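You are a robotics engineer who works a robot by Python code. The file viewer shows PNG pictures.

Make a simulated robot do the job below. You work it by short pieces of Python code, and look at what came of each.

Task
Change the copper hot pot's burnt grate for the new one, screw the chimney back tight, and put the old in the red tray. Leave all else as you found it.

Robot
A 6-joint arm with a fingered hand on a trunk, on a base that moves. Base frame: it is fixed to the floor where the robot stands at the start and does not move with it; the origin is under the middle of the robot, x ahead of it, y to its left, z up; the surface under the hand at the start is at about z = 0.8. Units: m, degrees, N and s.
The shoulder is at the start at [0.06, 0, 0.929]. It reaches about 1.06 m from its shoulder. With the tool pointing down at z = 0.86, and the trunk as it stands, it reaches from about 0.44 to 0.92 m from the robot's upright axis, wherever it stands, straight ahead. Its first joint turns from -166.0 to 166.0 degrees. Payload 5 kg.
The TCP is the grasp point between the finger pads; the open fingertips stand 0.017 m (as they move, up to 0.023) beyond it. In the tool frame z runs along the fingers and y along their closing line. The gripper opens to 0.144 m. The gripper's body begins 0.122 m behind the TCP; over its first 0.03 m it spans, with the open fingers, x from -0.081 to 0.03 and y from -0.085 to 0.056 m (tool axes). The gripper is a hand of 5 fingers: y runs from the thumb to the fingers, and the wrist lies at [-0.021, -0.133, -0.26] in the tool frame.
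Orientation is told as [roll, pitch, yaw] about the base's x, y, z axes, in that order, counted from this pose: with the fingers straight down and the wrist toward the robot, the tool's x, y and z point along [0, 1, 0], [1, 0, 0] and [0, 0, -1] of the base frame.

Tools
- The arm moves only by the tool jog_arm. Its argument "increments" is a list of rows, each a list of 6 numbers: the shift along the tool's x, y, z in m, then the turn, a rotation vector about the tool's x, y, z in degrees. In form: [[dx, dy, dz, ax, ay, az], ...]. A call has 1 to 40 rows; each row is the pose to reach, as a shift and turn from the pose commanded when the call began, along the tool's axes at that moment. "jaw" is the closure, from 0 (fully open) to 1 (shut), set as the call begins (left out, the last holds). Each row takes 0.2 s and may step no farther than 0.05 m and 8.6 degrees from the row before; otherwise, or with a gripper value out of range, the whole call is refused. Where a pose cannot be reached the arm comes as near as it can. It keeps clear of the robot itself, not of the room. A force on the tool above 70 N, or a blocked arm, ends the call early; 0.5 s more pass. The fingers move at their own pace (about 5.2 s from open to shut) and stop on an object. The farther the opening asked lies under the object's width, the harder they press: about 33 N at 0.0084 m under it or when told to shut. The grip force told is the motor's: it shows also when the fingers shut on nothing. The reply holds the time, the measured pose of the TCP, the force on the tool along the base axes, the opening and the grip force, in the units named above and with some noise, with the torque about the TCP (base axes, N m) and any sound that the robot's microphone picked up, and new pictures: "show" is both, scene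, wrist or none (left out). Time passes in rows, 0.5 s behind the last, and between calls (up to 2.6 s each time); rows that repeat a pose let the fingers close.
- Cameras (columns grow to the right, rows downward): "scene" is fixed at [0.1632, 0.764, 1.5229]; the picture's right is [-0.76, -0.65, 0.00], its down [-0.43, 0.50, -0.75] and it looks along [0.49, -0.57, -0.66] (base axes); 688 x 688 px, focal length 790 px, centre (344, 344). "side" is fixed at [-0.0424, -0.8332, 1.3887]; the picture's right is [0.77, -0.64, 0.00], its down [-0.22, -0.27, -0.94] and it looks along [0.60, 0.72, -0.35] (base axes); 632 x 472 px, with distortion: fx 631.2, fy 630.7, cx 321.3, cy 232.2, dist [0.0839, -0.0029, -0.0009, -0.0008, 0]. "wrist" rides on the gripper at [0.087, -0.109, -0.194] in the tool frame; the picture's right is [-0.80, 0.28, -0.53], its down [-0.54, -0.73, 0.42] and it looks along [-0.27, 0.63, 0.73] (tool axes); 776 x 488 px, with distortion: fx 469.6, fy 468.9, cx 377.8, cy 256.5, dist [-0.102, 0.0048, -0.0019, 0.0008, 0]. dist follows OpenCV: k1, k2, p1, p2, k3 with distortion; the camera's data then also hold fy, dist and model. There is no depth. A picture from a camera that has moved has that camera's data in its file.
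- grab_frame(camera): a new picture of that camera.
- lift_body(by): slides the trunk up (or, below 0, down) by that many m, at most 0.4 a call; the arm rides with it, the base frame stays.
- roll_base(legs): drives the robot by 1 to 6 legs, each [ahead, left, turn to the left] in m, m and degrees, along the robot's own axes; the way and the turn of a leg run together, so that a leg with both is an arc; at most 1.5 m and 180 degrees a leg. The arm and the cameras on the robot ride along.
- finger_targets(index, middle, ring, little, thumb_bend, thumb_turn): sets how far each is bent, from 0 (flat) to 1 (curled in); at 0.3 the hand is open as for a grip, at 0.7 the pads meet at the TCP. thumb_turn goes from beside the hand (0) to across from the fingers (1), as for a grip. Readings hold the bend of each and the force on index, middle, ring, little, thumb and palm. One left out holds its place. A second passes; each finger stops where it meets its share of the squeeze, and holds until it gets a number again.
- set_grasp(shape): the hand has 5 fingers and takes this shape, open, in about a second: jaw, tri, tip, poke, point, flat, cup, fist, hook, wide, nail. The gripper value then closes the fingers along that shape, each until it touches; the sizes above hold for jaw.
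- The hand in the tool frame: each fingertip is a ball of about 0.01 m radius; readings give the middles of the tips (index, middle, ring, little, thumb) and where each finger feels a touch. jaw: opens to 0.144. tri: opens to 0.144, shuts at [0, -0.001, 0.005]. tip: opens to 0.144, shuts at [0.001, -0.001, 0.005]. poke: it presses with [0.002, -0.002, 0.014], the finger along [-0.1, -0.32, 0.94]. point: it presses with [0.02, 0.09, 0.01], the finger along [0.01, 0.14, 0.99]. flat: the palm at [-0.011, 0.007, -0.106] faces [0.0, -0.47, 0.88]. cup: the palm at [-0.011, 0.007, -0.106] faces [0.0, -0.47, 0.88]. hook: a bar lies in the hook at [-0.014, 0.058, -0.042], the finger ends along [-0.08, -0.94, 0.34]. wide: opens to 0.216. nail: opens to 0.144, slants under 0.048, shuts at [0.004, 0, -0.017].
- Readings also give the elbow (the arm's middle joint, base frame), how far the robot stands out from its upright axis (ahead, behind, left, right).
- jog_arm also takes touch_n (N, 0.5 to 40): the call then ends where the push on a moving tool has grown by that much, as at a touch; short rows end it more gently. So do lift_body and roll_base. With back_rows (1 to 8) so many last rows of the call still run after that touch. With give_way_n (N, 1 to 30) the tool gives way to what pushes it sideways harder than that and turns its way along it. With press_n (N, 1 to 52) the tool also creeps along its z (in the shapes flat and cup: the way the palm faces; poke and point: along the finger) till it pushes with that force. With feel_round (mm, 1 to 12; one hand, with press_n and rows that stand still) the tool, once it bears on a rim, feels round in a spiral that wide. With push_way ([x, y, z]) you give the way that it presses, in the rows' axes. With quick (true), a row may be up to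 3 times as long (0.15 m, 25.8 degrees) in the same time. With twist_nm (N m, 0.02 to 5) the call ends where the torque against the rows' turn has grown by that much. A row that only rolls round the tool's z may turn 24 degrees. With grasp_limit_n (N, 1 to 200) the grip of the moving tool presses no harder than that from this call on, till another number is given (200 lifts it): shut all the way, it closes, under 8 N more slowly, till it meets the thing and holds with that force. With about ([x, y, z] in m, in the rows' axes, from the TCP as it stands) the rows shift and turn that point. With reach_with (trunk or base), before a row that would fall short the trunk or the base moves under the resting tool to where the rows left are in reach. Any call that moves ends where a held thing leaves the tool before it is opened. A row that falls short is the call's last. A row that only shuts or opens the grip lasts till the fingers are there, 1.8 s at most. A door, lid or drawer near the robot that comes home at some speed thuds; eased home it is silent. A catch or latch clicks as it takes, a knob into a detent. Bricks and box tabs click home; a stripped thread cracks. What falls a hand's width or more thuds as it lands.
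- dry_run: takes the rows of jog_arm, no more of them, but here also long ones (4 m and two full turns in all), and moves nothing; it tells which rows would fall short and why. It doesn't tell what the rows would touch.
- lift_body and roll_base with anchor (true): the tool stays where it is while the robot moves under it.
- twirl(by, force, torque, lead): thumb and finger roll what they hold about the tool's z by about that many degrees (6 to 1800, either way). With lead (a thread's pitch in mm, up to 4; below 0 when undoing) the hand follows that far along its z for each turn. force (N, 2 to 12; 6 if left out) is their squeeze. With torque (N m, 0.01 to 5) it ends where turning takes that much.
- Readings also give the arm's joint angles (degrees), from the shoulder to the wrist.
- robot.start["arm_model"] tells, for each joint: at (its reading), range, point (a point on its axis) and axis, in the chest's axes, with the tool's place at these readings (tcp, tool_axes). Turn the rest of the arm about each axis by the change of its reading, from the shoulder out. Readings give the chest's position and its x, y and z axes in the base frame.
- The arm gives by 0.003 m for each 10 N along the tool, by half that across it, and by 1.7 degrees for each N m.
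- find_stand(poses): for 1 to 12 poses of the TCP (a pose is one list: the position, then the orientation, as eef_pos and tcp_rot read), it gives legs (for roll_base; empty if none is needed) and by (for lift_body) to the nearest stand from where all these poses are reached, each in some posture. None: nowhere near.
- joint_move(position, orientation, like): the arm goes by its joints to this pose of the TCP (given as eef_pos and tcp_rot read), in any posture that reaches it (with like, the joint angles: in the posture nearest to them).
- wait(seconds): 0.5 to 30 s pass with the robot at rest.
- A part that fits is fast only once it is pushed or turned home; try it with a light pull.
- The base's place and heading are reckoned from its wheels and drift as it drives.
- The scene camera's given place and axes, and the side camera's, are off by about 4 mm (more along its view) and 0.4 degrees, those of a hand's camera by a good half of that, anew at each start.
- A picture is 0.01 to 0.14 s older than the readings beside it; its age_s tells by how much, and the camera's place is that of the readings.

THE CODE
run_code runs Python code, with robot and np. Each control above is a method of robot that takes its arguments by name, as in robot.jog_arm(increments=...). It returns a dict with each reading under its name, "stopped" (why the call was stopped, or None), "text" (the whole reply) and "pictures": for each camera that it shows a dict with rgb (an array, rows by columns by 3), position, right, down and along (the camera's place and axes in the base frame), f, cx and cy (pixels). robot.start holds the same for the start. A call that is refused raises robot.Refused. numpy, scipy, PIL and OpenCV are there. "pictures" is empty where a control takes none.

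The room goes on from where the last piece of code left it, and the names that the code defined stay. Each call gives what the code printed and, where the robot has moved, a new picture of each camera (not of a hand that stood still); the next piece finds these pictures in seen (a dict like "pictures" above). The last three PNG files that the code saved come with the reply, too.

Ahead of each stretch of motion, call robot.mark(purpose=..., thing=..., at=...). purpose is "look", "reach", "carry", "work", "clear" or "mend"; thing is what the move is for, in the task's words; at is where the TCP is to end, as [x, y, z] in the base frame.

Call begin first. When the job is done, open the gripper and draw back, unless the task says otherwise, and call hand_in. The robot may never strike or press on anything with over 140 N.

Request:
begin()

```text
The code runs in /workdir/runs/start0.
t: 0.0
eef_pos: [0.5384, 0.0149, 1.0576]
tcp_rot: [0.0, 0.0, 0.0]
wrist_force: [-0.7, 1.0, 0.6]
wrist_torque: [-0.01, -0.02, 0.0]
width: 0.1439
grip_force: 0.1
shape: jaw
bend: [0.3, 0.3, 0.3, 0.3, 0.3, 0.97]
finger forces: [0.0, 0.0, 0.0, 0.0, 0.0, 0.0]
fingertips: [[0.0098, 0.0817, 0.0049], [-0.0159, 0.0819, 0.0065], [-0.0387, 0.0828, 0.0005], [-0.0606, 0.0796, -0.0258], [0.0004, -0.0831, 0.0034]]
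joint angles: [1.1, -16.9, 0.0, 106.9, -15.9, 62.1, -18.1]
elbow: [-0.0051, 0.0022, 1.2811]
trunk travel left (down, up): [-0.338, 0.252]
robot x, y, heading: [0.0042, -0.0025, -0.1]
stands out: [0.646, 0.319, 0.319, 0.319]
chest position: [0.0007, -0.0, 0.929]
chest axes: [[1.0, 0.0, -0.0004], [0.0, 1.0, -0.0004], [0.0004, 0.0004, 1.0]]
at 0 s; pictures: scene, wrist, side
```

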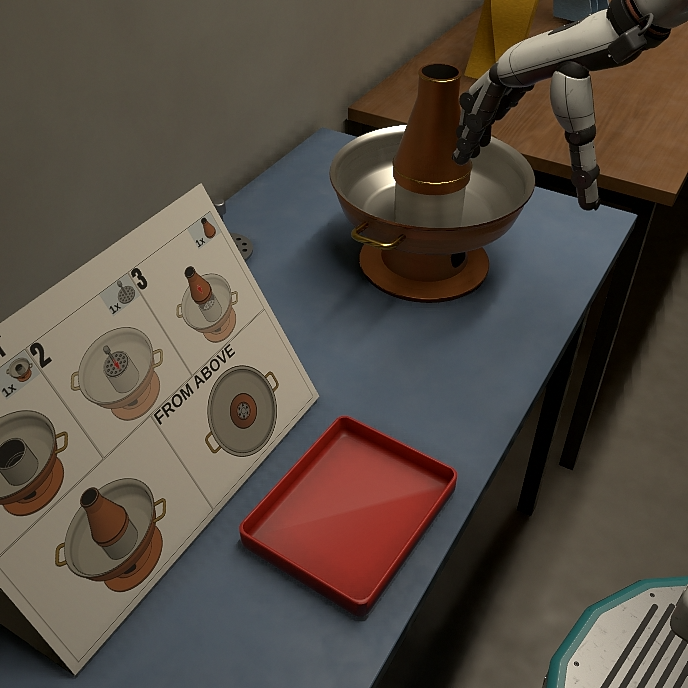

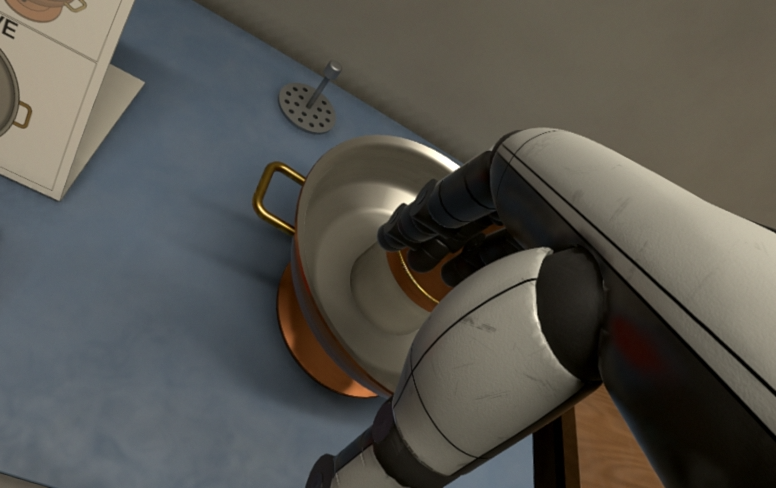

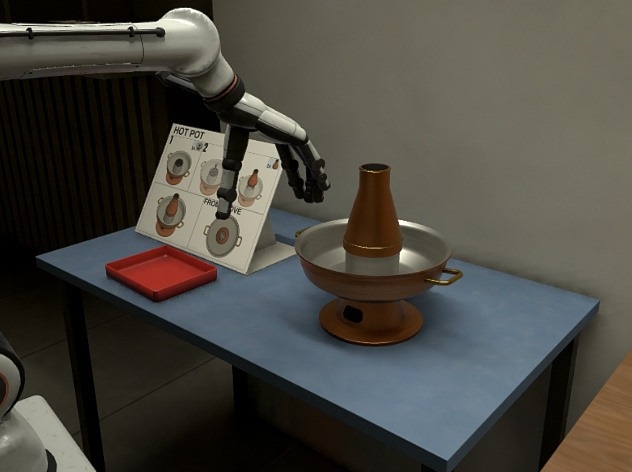

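```python
import json, cv2
from PIL import Image
s=robot.start
print(s.keys())
print(s['arm_model'])
for k,p in s['pictures'].items():
    print(k,{a:b for a,b in p.items() if a!='rgb'})
def crop(p,box,sc,name):
    im=Image.fromarray(p['rgb'] if isinstance(p,dict) else p).crop(box)
    im=im.resize((int(im.width*sc),int(im.height*sc)),Image.BICUBIC); im.save(name)
P=s['pictures']
crop(P['scene'],(0,170,340,620),3,'a.png')
crop(P['scene'],(310,40,560,320),4,'b.png')
crop(P['side'],(270,140,480,360),5,'c.png')
```

```text
dict_keys(['stopped', 'text', 't', 'eef_pos', 'tcp_rot', 'wrist_force', 'wrist_torque', 'width', 'grip_force', 'shape', 'bend', 'finger forces', 'fingertips', 'joint angles', 'elbow', 'trunk travel left (down, up)', 'robot x, y, heading', 'stands out', 'chest position', 'chest axes', 'pictures', 'arm_model'])
{'at': [1.06, -16.93, 0.0, 106.91, -15.95, 62.06, -18.07], 'range': [[-164.0, 164.0], [-84.0, 118.0], [0.0, 0.0], [2.0, 147.0], [-164.0, 164.0], [-164.0, 164.0], [-172.0, 172.0]], 'point': [[0.0597, -0.0003, -0.1714], [0.0596, -0.0004, 0.0003], [0.0287, 0.0002, 0.1018], [-0.006, 0.0007, 0.35], [0.1252, -0.0017, 0.3893], [0.4041, -0.0069, 0.3894], [0.4463, -0.0069, 0.3336]], 'axis': [[0.0004, 0.0004, -1.0], [0.0185, 0.9998, 0.0004], [0.0, 0.0, 0.0], [0.0185, 0.9998, 0.0004], [0.9998, -0.0185, 0.0006], [0.5156, 0.8233, -0.2373], [0.6022, 0.0003, -0.7984]], 'slides': [False, False, False, False, False, False, False], 'tcp': [0.5376, 0.0145, 0.1293], 'tool_axes': [[0.0, 1.0, 0.0004], [1.0, 0.0, 0.0004], [0.0004, 0.0004, -1.0]]}
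scene {'position': array([0.1632, 0.764 , 1.5229]), 'right': array([-0.7583, -0.6519,  0.    ]), 'down': array([-0.4328,  0.5036, -0.7477]), 'along': array([ 0.4874, -0.567 , -0.664 ]), 'f': 790.5, 'cx': 344.0, 'cy': 344.0, 'age_s': 0.13}
wrist {'position': array([0.4284, 0.1011, 1.2508]), 'right': array([ 0.2831, -0.7967,  0.534 ]), 'down': array([-0.7258, -0.5419, -0.4237]), 'along': array([ 0.6269, -0.2676, -0.7316]), 'f': 469.6, 'cx': 377.8, 'cy': 256.5, 'fy': 468.9, 'dist': array([-0.102 ,  0.0048, -0.0019,  0.0008,  0.    ]), 'model': 'radial', 'age_s': 0.127}
side {'position': array([-0.0424, -0.8332,  1.3887]), 'right': array([ 0.7708, -0.6371,  0.    ]), 'down': array([-0.2248, -0.272 , -0.9357]), 'along': array([ 0.5961,  0.7212, -0.3529]), 'f': 631.2, 'cx': 321.3, 'cy': 232.2, 'fy': 630.7, 'dist': array([ 0.0839, -0.0029, -0.0009, -0.0008,  0.    ]), 'model': 'radial', 'age_s': 0.098}
at 0 s; pictures: a.png, b.png, c.png
```

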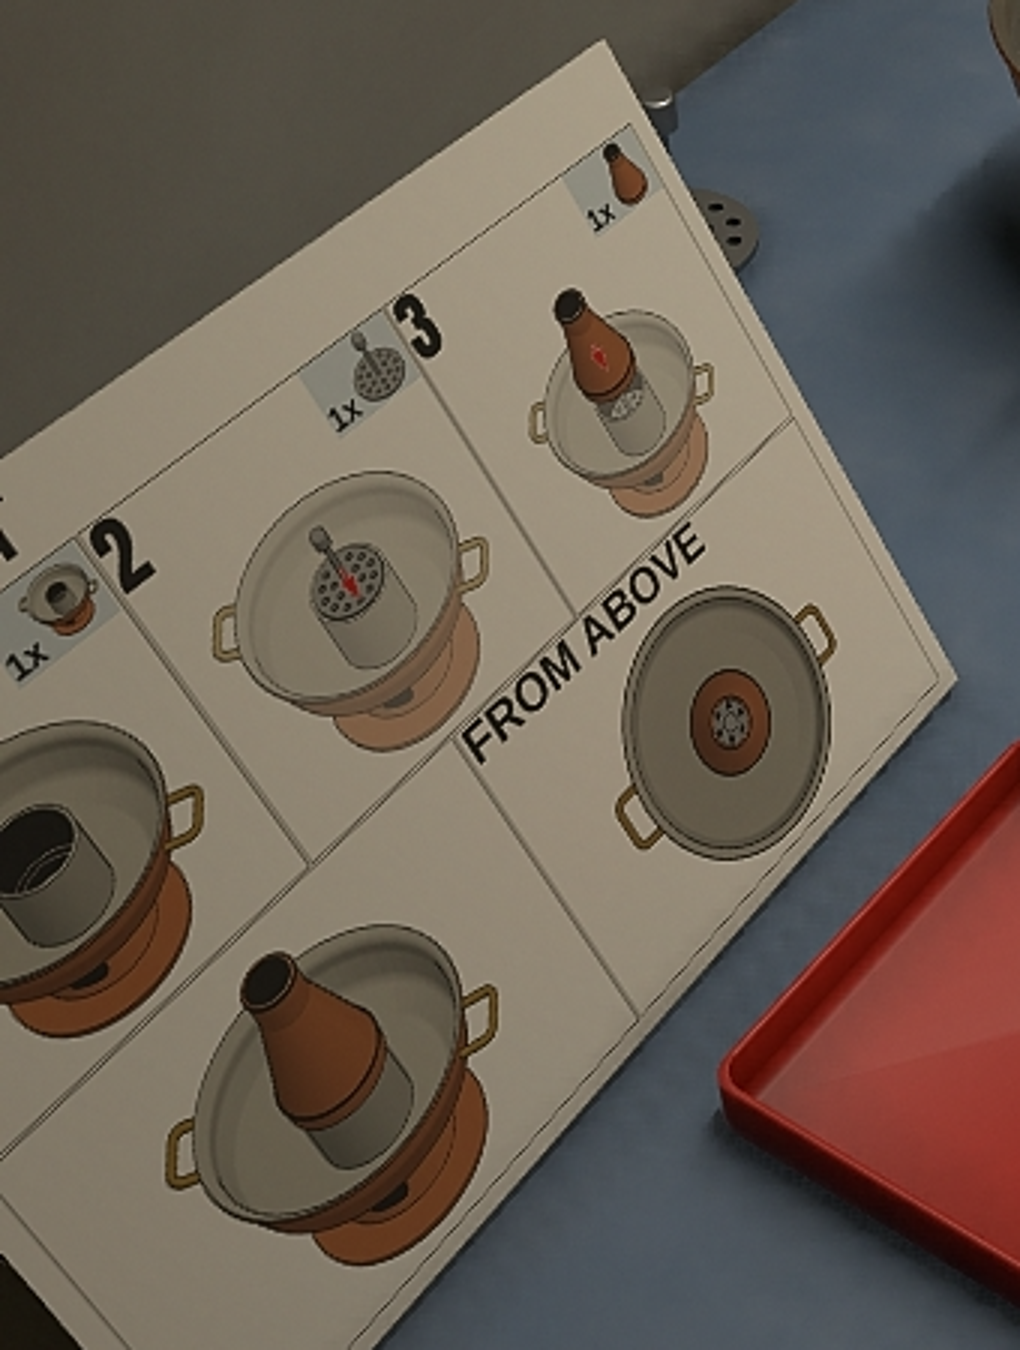

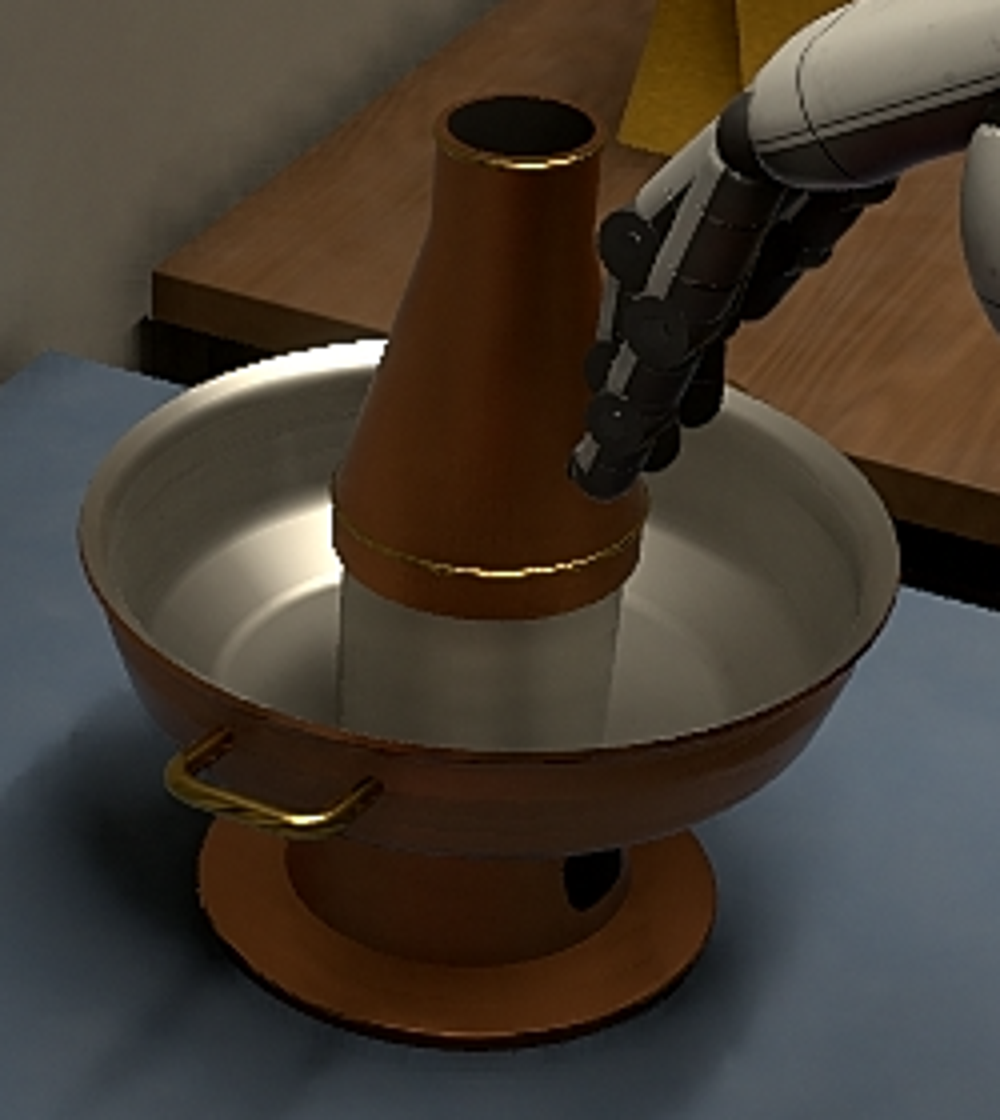

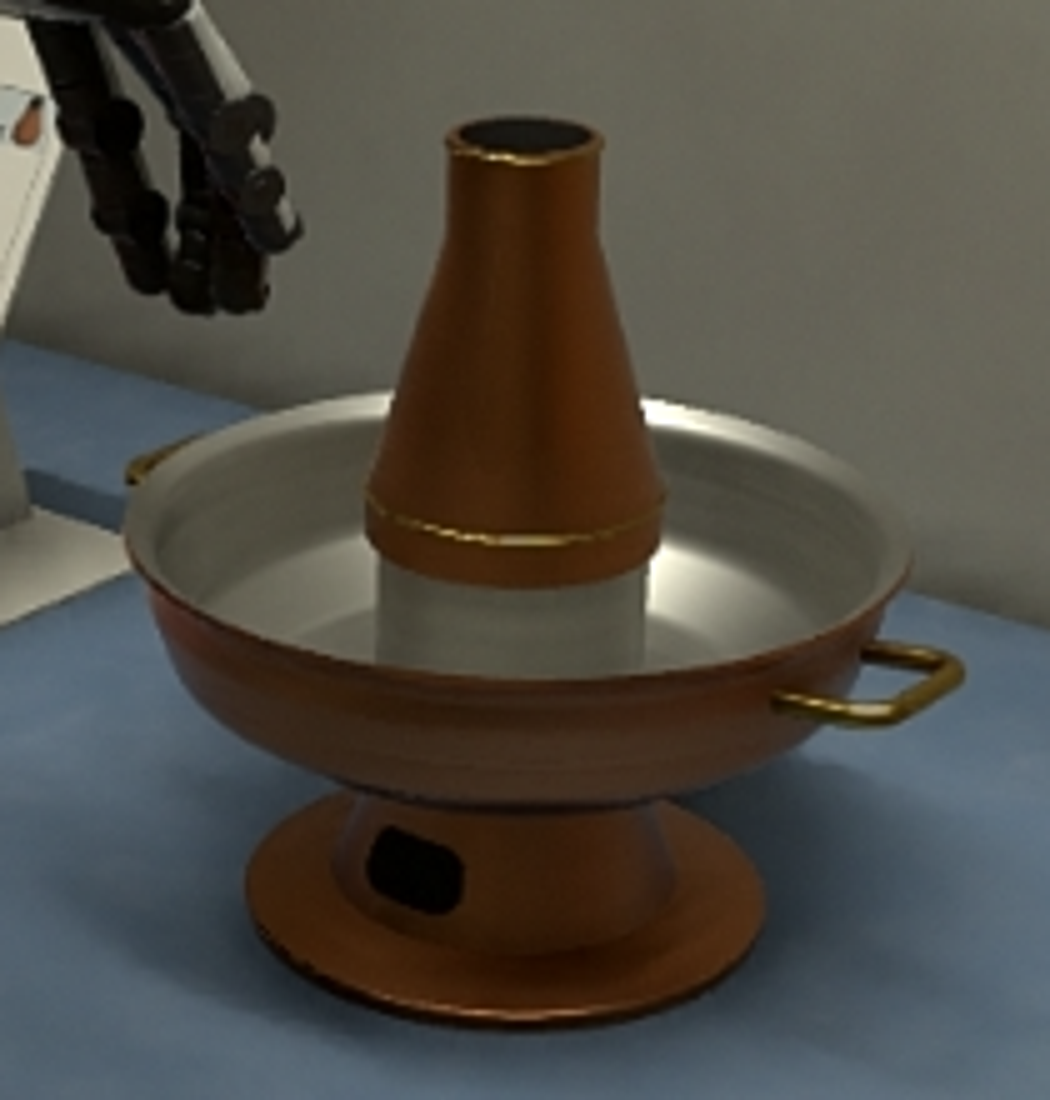

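```python
from scipy.spatial.transform import Rotation as Rot
from scipy.optimize import least_squares
np.set_printoptions(precision=4,suppress=True)
def Kd(p):
    K=np.array([[p['f'],0,p['cx']],[0,p.get('fy',p['f']),p['cy']],[0,0,1.]])
    d=np.array(p.get('dist',np.zeros(5)),float)
    R=np.array([p['right'],p['down'],p['along']],float)
    return K,d,R
def ray(p,u,v):
    K,d,R=Kd(p)
    x=cv2.undistortPoints(np.array([[[u,v]]],float),K,d)[0,0]
    r=R.T@np.array([x[0],x[1],1.]); return np.array(p['position']),r/np.linalg.norm(r)
def proj(p,X):
    K,d,R=Kd(p); X=np.atleast_2d(X)
    c=(X-np.array(p['position']))@R.T
    return cv2.projectPoints(c,np.zeros(3),np.zeros(3),K,d)[0][:,0]
def onz(p,u,v,z):
    o,r=ray(p,u,v); return o+r*(z-o[2])/r[2]
def tri(*obs):
    A=np.zeros((3,3));b=np.zeros(3);rs=[]
    for p,u,v in obs:
        o,r=ray(p,u,v);M=np.eye(3)-np.outer(r,r);A+=M;b+=M@o;rs.append((o,M))
    X=np.linalg.solve(A,b); return X,[round(float(np.linalg.norm(M@(X-o))),4) for o,M in rs]
sc,sd,wr=P['scene'],P['side'],P['wrist']
print('chimney top',tri((sc,310+521/4-.5,40+131/4-.5),(sd,270+525/5-.5,140+140/5-.5)))
print('base',tri((sc,310+458/4,40+890/4),(sd,270+506/5,140+895/5)))
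print('knob top',tri((sc,657/3,170+97/3),(wr,334,67)))
for uv in [(342,417),(457,470),(364,607),(240,532)]: print('tray',onz(sc,*uv,0.825))
for uv in [(106,265),(166,245),(217,267),(156,292)]: print('tray sd',onz(sd,*uv,0.825))
for uv in [(323,128),(637,214)]: print('table',onz(sc,*uv,0.8))
for uv in [(600,299),(449,461),(36,256)]: print('table sd',onz(sd,*uv,0.8))
print(tri((sc,323,128),(sd,600,299)),tri((sc,637,214),(sd,449,461)))
print('grate',onz(wr,307,108,0.803))
print('card',onz(sc,319,397,0.8),onz(sc,77,674,0.8),onz(sd,246,274,0.8),onz(wr,60,200,0.8),onz(wr,145,81,0.8),tri((sc,202,183),(sd,278,146)))
crop(wr,(240,40,400,160),6,'a.png')
crop(sd,(120,110,310,290),6,'b.png')
```

```text
chimney top (array([ 0.7138, -0.0662,  1.1076]), [0.003, 0.003])
base (array([ 0.7147, -0.0685,  0.8085]), [0.0017, 0.0017])
knob top (array([0.9582, 0.1184, 0.8996]), [0.0064, 0.0064])
tray [0.591 0.27  0.825]
tray [0.4395 0.2472 0.825 ]
tray [0.4111 0.446  0.825 ]
tray [0.5646 0.4643 0.825 ]
tray sd [0.4133 0.4627 0.825 ]
tray sd [0.5685 0.4881 0.825 ]
tray sd [0.5942 0.2975 0.825 ]
tray sd [0.4361 0.2675 0.825 ]
table [ 1.1473 -0.3168  0.8   ]
table [ 0.534  -0.4271  0.8   ]
table sd [ 1.1435 -0.2901  0.8   ]
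table sd [ 0.5305 -0.4085  0.8   ]
table sd [0.3301 0.6759 0.8   ]
(array([ 1.1289, -0.2977,  0.8102]), [0.0027, 0.0027]) (array([ 0.5275, -0.4126,  0.8068]), [0.0027, 0.0027])
grate [0.9679 0.1193 0.803 ]
card [0.6515 0.2451 0.8   ] [0.58   0.6629 0.8   ] [0.6522 0.2724 0.8   ] [0.6479 0.2587 0.8   ] [0.8366 0.2914 0.8   ] (array([0.768 , 0.2925, 1.0787]), [0.0077, 0.0077])
at 0 s; pictures: a.png, b.png
```

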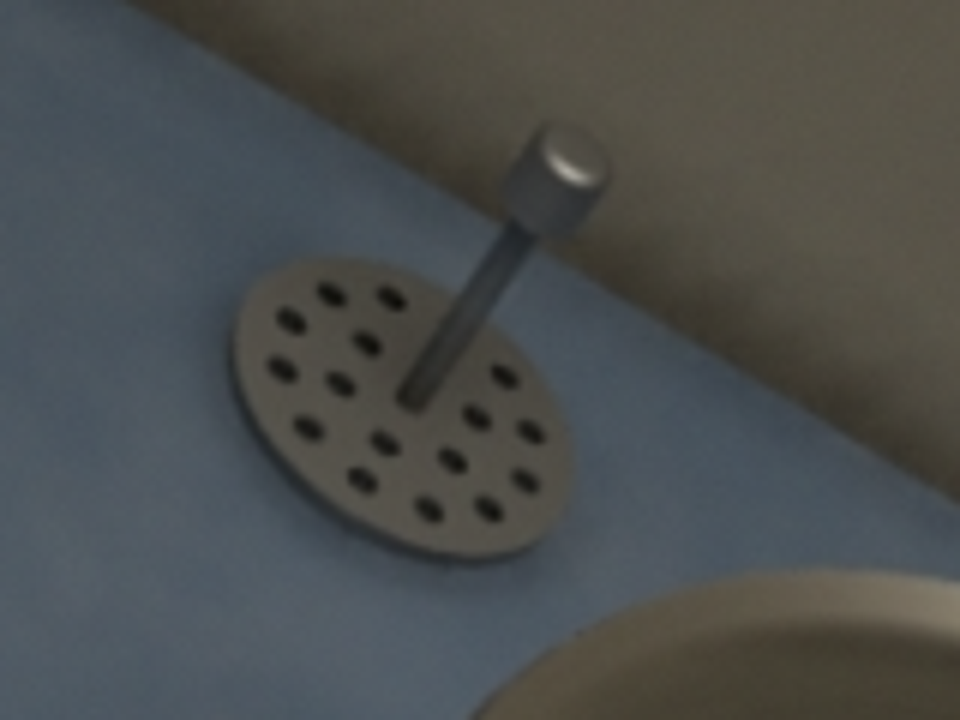

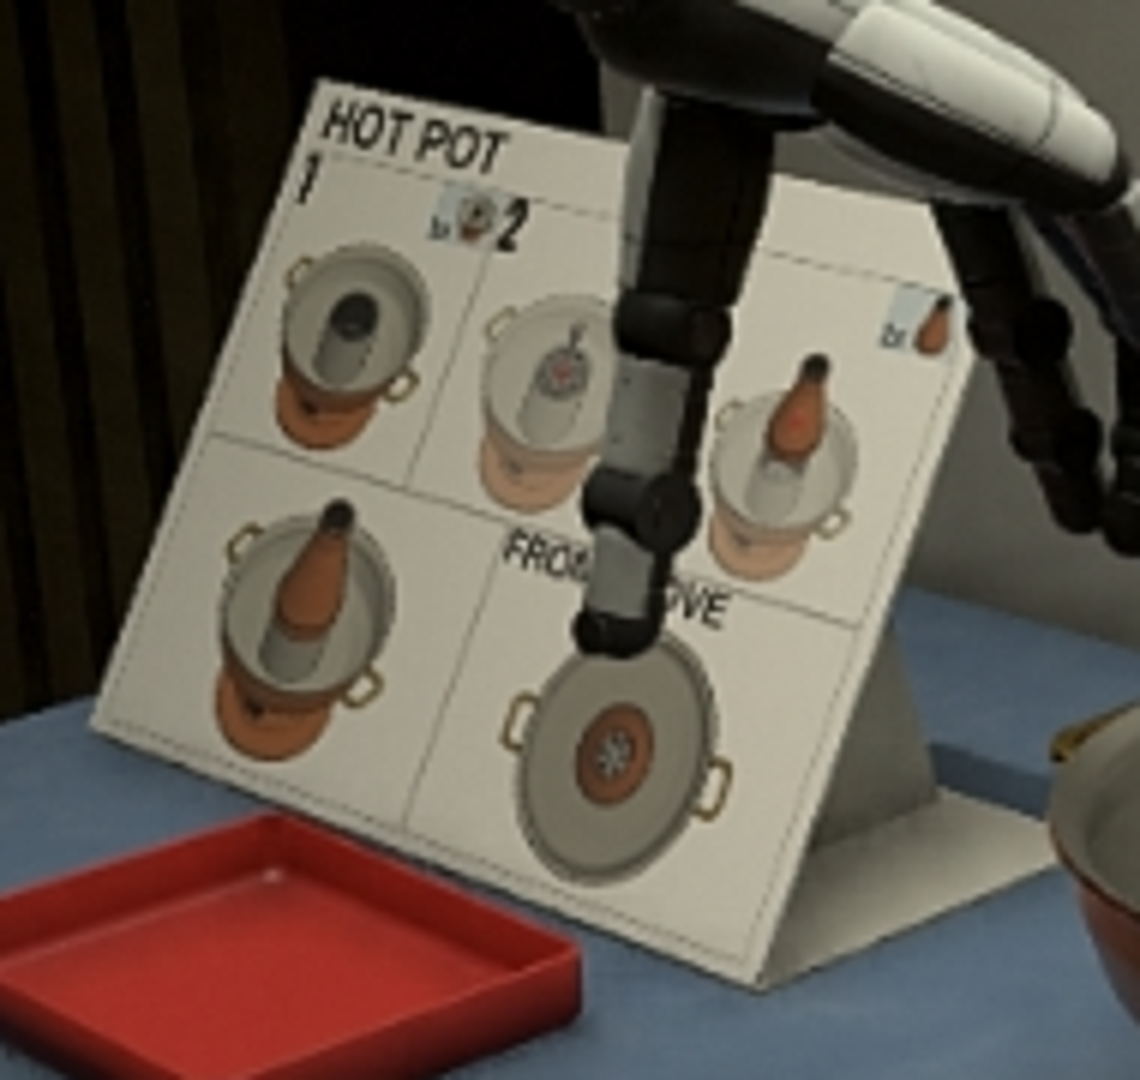

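```python
def avg(cam,n=6):
    ims=[]
    for i in range(n):
        g=robot.grab_frame(camera=cam)
        p=g['pictures'][cam]; ims.append(p['rgb'].astype(float))
    q=dict(p); q['f32']=np.mean(ims,0); q['rgb']=q['f32'].round().astype(np.uint8); q['read']={k:v for k,v in g.items() if k!='pictures'}
    return q
A0={c:avg(c) for c in ['scene','side','wrist']}
print(A0['side']['read'])
R0=np.array([[0,1,0],[1,0,0],[0,0,-1.]]).T
def Rt(rpy): return Rot.from_euler('xyz',rpy,degrees=True).as_matrix()@R0
def rpy(R): return Rot.from_matrix(R@R0.T).as_euler('xyz',degrees=True)
AM=s['arm_model']
def fk(q):
    R=np.eye(3);t=np.zeros(3);pts=[]
    for i in range(7):
        a=np.array(AM['axis'][i]);p=np.array(AM['point'][i])
        pts.append(R@p+t)
        if i==2: continue
        Ri=Rot.from_rotvec(a/np.linalg.norm(a)*np.radians(q[i]-AM['at'][i])).as_matrix()
        t=t+R@(p-Ri@p);R=R@Ri
    return R@np.array(AM['tcp'])+t,R@np.array(AM['tool_axes']).T,np.array(pts)
idx=[0,1,3,4,5,6];rg=np.array(AM['range'])[idx]
def ik(pos,R,chest,q0):
    def full(x):
        q=np.zeros(7);q[idx]=x;return q
    def f(x):
        p,Rr,_=fk(full(x)); return np.r_[(p+chest-pos)*100,Rot.from_matrix(Rr@R.T).as_rotvec()*20]
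    r=least_squares(f,np.clip(np.array(q0)[idx],rg[:,0]+.01,rg[:,1]-.01),bounds=(rg[:,0],rg[:,1]),max_nfev=60)
    return full(r.x),np.linalg.norm(r.fun)
for chest in [(0,0,0.929),(0.08,0,0.929),(0.08,0,1.05),(0.08,0,1.17)]:
    print('chest',chest)
    for sg in (1,-1):
        q=np.array(AM['at'])
        for y in range(0,200,10):
            q,e=ik(np.array([0.714,-0.067,1.09]),Rt([0,0,sg*y]),np.array(chest),q)
            if y%30==0 or e>0.02: print(sg*y,q.round(0),round(e,3))
            if e>0.02:break
print(robot.find_stand(poses=[[0.96,0.12,0.89,0,0,0],[0.714,-0.067,1.09,0,0,90],[0.714,-0.067,1.09,0,0,-90],[0.5,0.37,0.89,0,0,30]])['text'])
def bright(p,g=0.55): return (255*(p['f32']/255)**g).astype(np.uint8) if 'f32' in p else (255*(p['rgb']/255.)**g).astype(np.uint8)
crop(bright(A0['scene']),(430,0,688,230),5,'a.png')
crop(bright(A0['side']),(150,0,350,230),5,'b.png')
crop(bright(A0['wrist']),(0,0,776,488),1.6,'c.png')
```

```text
{'stopped': None, 'text': 'taken', 'taken': ''}
chest (0, 0, 0.929)
0 [ 10.  14.   0.  69. -13.  71. -31.] 0.0
30 [ 15.  23.   0.  57.   1.  88. -73.] 0.0
60 [  18.   43.    0.   25.   -7.  125. -111.] 0.0
70 [  18.   51.    0.   12.  -13.  139. -124.] 0.906
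0 [ 10.  14.   0.  69. -13.  71. -31.] 0.0
-30 [  2.  14.   0.  69. -40.  76.  10.] 0.0
-60 [ -4.  23.   0.  57. -64. 100.  32.] 0.0
-90 [ -6.  43.   0.  25. -97. 144.  24.] 0.0
-100 [  -6.   49.    0.   14. -116.  164.   12.] 0.944
chest (0.08, 0, 0.929)
0 [ 11.   1.   0.  85. -11.  68. -32.] 0.0
30 [ 18.   8.   0.  77.   4.  84. -76.] 0.0
60 [  20.   21.    0.   60.    0.  112. -113.] 0.0
90 [  19.   39.    0.   32.  -29.  157. -161.] 0.0
100 [  18.   38.    0.   34.  -33.  161. -172.] 1.464
0 [ 11.   1.   0.  85. -11.  68. -32.] 0.0
-30 [  2.   0.   0.  86. -39.  72.  12.] 0.0
-60 [ -4.   8.   0.  77. -62.  95.  38.] 0.0
-90 [ -7.  20.   0.  61. -82. 126.  45.] 0.0
-120 [  -6.   31.    0.   46. -109.  164.   38.] 1.434
chest (0.08, 0, 1.05)
0 [ 11.   0.   0. 103.  -2.  48. -29.] 0.0
30 [ 18.   7.   0.  95.  15.  66. -79.] 0.0
60 [  20.   18.    0.   80.   10.   92. -115.] 0.0
90 [  19.   31.    0.   62.   -7.  122. -149.] 0.0
110 [  16.   37.    0.   53.  -22.  139. -172.] 1.049
0 [ 11.   0.   0. 103.  -2.  48. -29.] 0.0
-30 [  2.   0.   0. 103. -37.  53.  25.] 0.0
-60 [ -4.   7.   0.  95. -58.  77.  55.] 0.0
-90 [ -7.  18.   0.  81. -70. 105.  68.] 0.0
-120 [ -5.  31.   0.  63. -83. 137.  69.] 0.0
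-140 [ -3.  38.   0.  52. -99. 164.  62.] 0.486
chest (0.08, 0, 1.17)
0 [ 11.   6.   0. 114.   9.  29. -31.] 0.0
30 [ 18.  12.   0. 106.  28.  50. -87.] 0.0
60 [  20.   22.    0.   92.   19.   77. -119.] 0.0
90 [  19.   33.    0.   75.    2.  104. -148.] 0.0
120 [  14.   40.    0.   64.  -16.  121. -172.] 2.102
0 [ 11.   6.   0. 114.   9.  29. -31.] 0.0
-30 [  2.   5.   0. 114. -42.  36.  43.] 0.0
-60 [ -4.  12.   0. 106. -60.  62.  72.] 0.0
-90 [ -7.  22.   0.  93. -64.  89.  84.] 0.0
-120 [ -5.  33.   0.  76. -68. 115.  91.] 0.0
-150 [ -2.  43.   0.  59. -73. 142.  95.] 0.0
-180 [  4.  49.   0.  49. -77. 164. 102.] 0.242
legs: [[0.225, -0.075, 0.0]]
by: 0.1
at 0 s; pictures: scene, wrist, side, a.png, b.png, c.png
```

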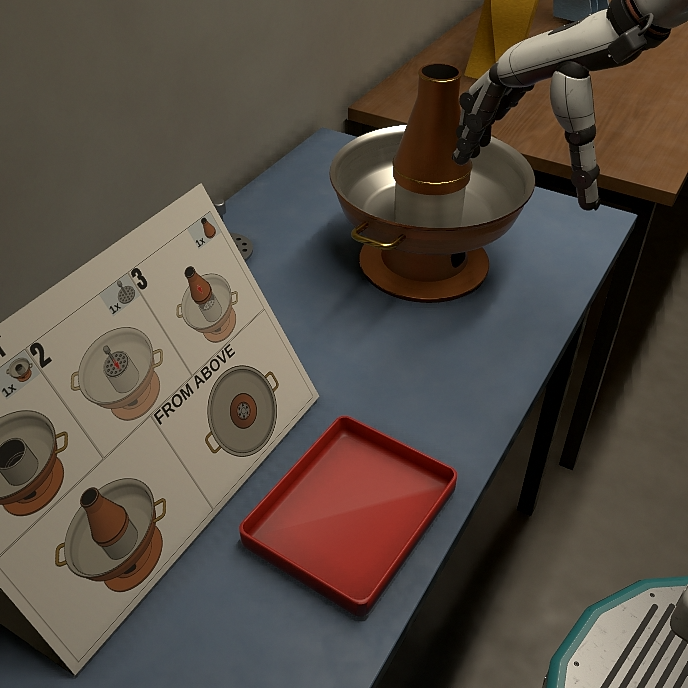

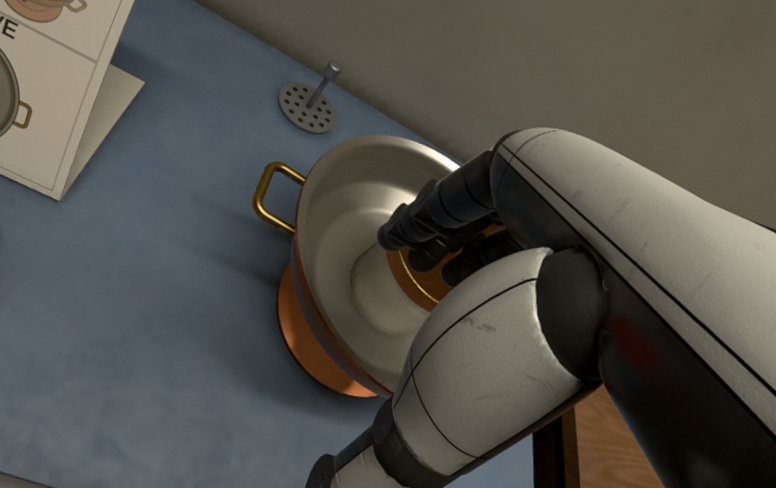

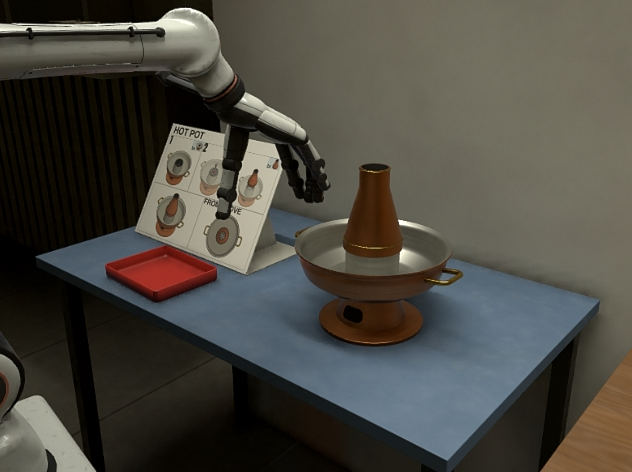

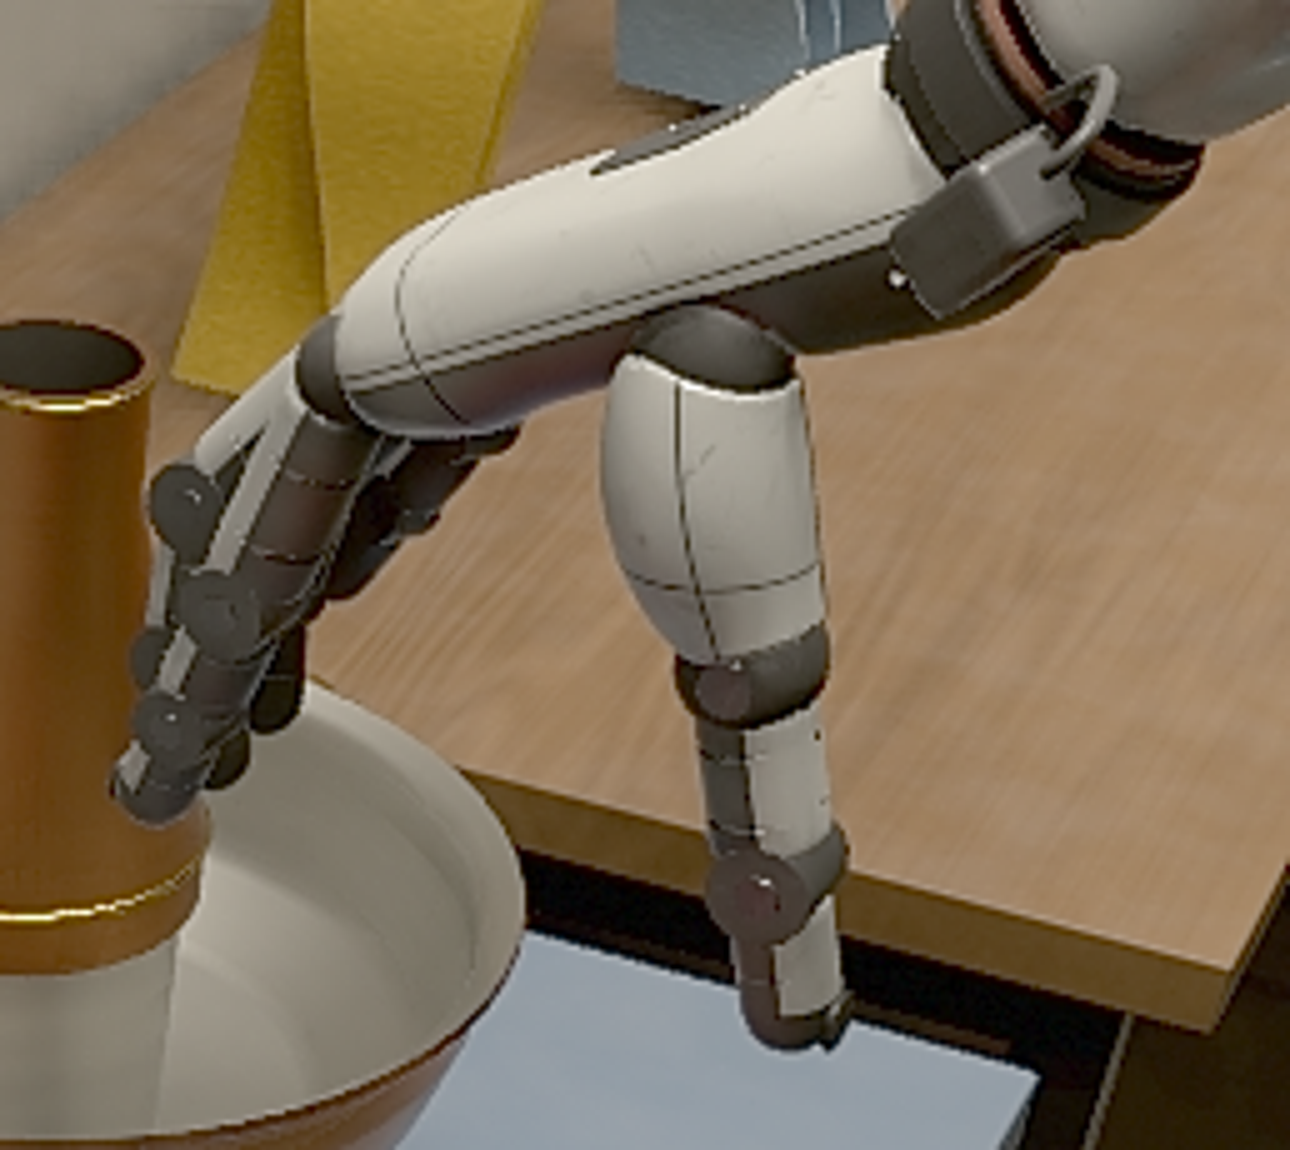

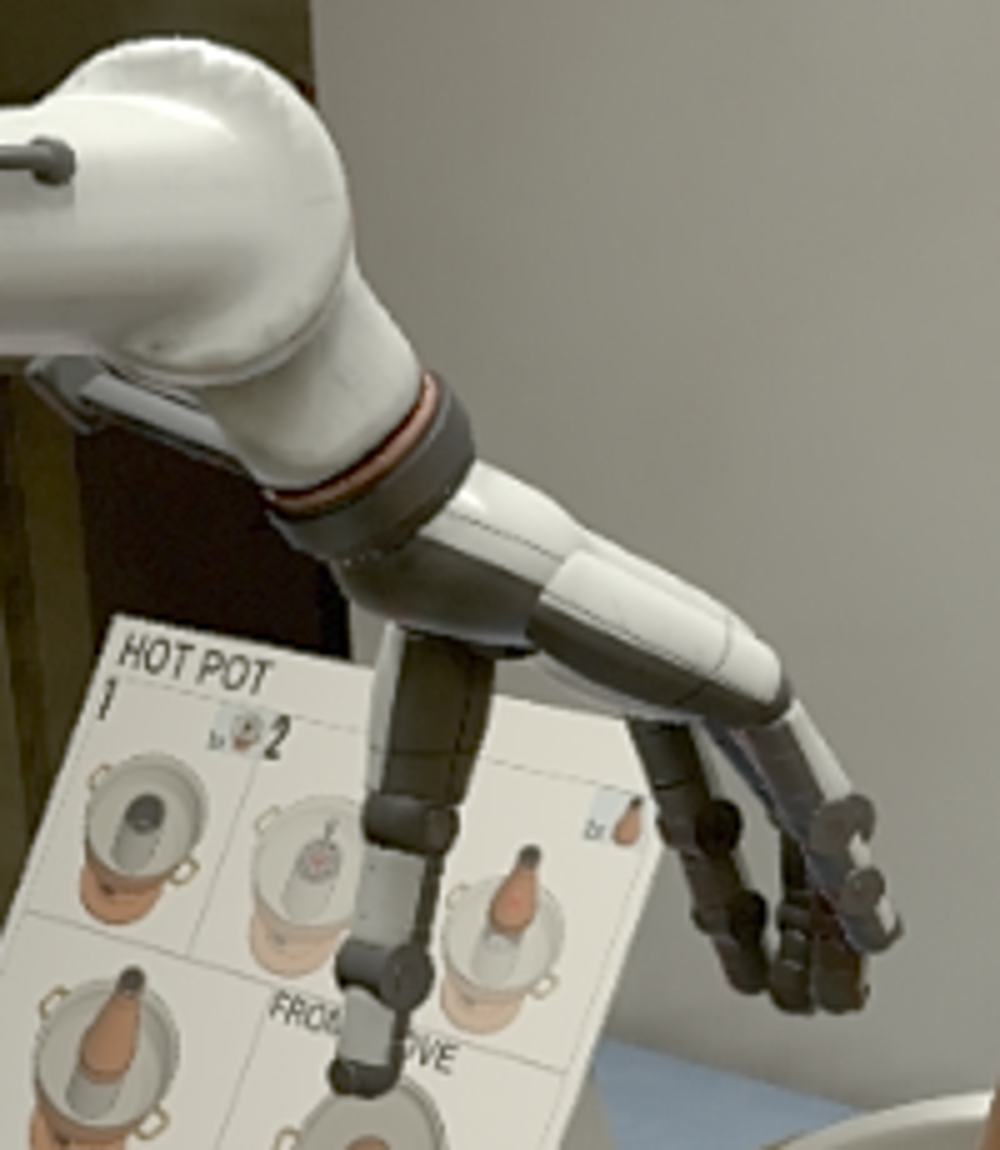

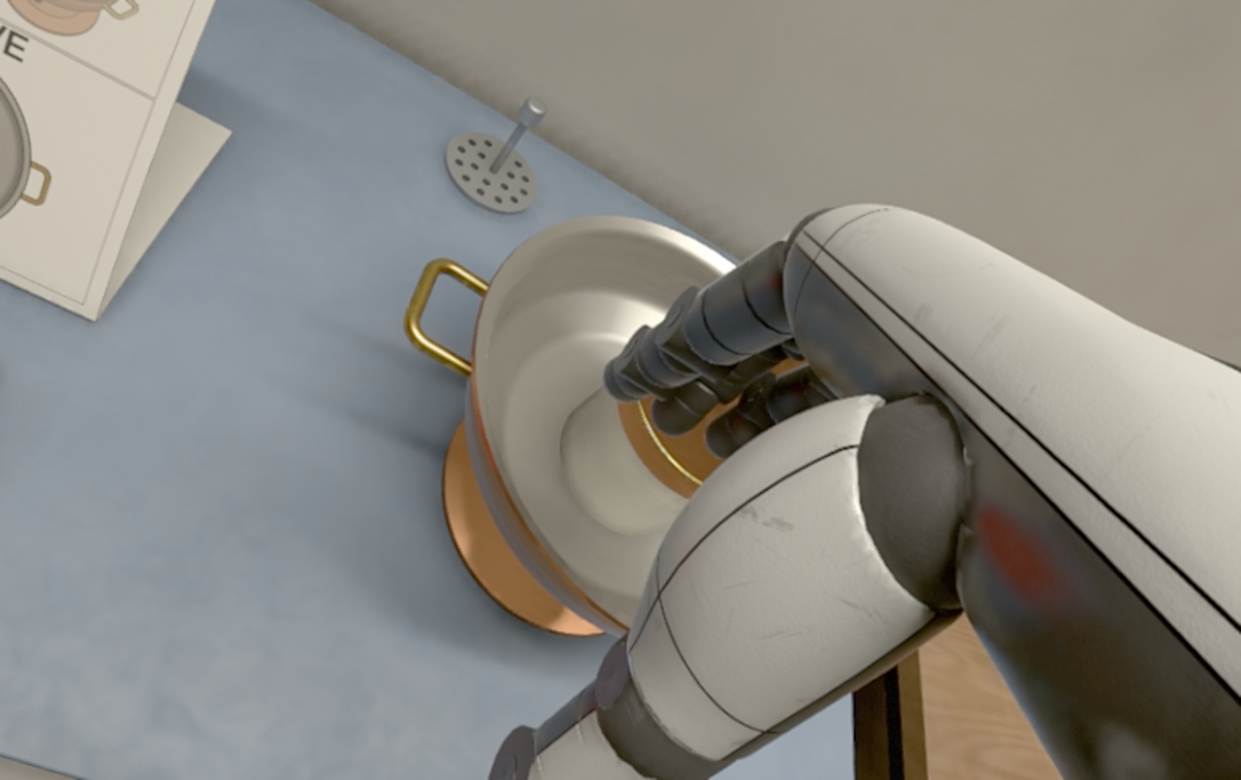

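```python
def circ(c,r,z,a0=0,a1=360,n=72):
    a=np.radians(np.linspace(a0,a1,n)); return np.c_[c[0]+r*np.cos(a),c[1]+r*np.sin(a),np.full(n,z)]
def over(p,box,scl,name,curves=(),balls=(),g=0.6):
    im=Image.fromarray(bright(p,g)).crop(box); im=np.array(im.resize((int(im.width*scl),int(im.height*scl)),Image.BICUBIC))
    for C in curves:
        for u in (proj(p,C)-box[:2])*scl:
            if np.all(np.abs(u)<1e4): cv2.circle(im,(int(u[0]),int(u[1])),1,(0,255,0),-1)
    for X,r in balls:
        u=(proj(p,X)[0]-box[:2])*scl; d=(X-p['position'])@p['along']
        cv2.circle(im,(int(u[0]),int(u[1])),int(r*p['f']/d*scl),(255,0,0),1)
    Image.fromarray(im).save(name)
def tips(r): return np.array(r['eef_pos'])+np.array(r['fingertips'])@Rt(r['tcp_rot']).T
T=tips(s); B=[(t,0.01) for t in T]
over(A0['scene'],(430,100,630,230),6,'a.png',balls=B)
over(A0['side'],(200,150,350,230),8,'b.png',balls=B)
over(A0['wrist'],(280,180,520,488),4,'c.png',balls=B)
for c in A0: print(c,proj(A0[c],T))
```

```text
scene [[456.2525 162.9731]
 [467.964  156.2647]
 [478.2243 144.858 ]
 [492.7118 119.6845]
 [583.9843 206.246 ]]
side [[301.2654 194.362 ]
 [310.3137 198.5429]
 [318.8993 198.2127]
 [325.6205 186.764 ]
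 [224.5679 213.9088]]
wrist [[393.1805 233.8391]
 [424.1771 257.5438]
 [457.9359 271.9828]
 [512.6376 277.7419]
 [306.8139 526.1106]]
at 0 s; pictures: a.png, b.png, c.png
```

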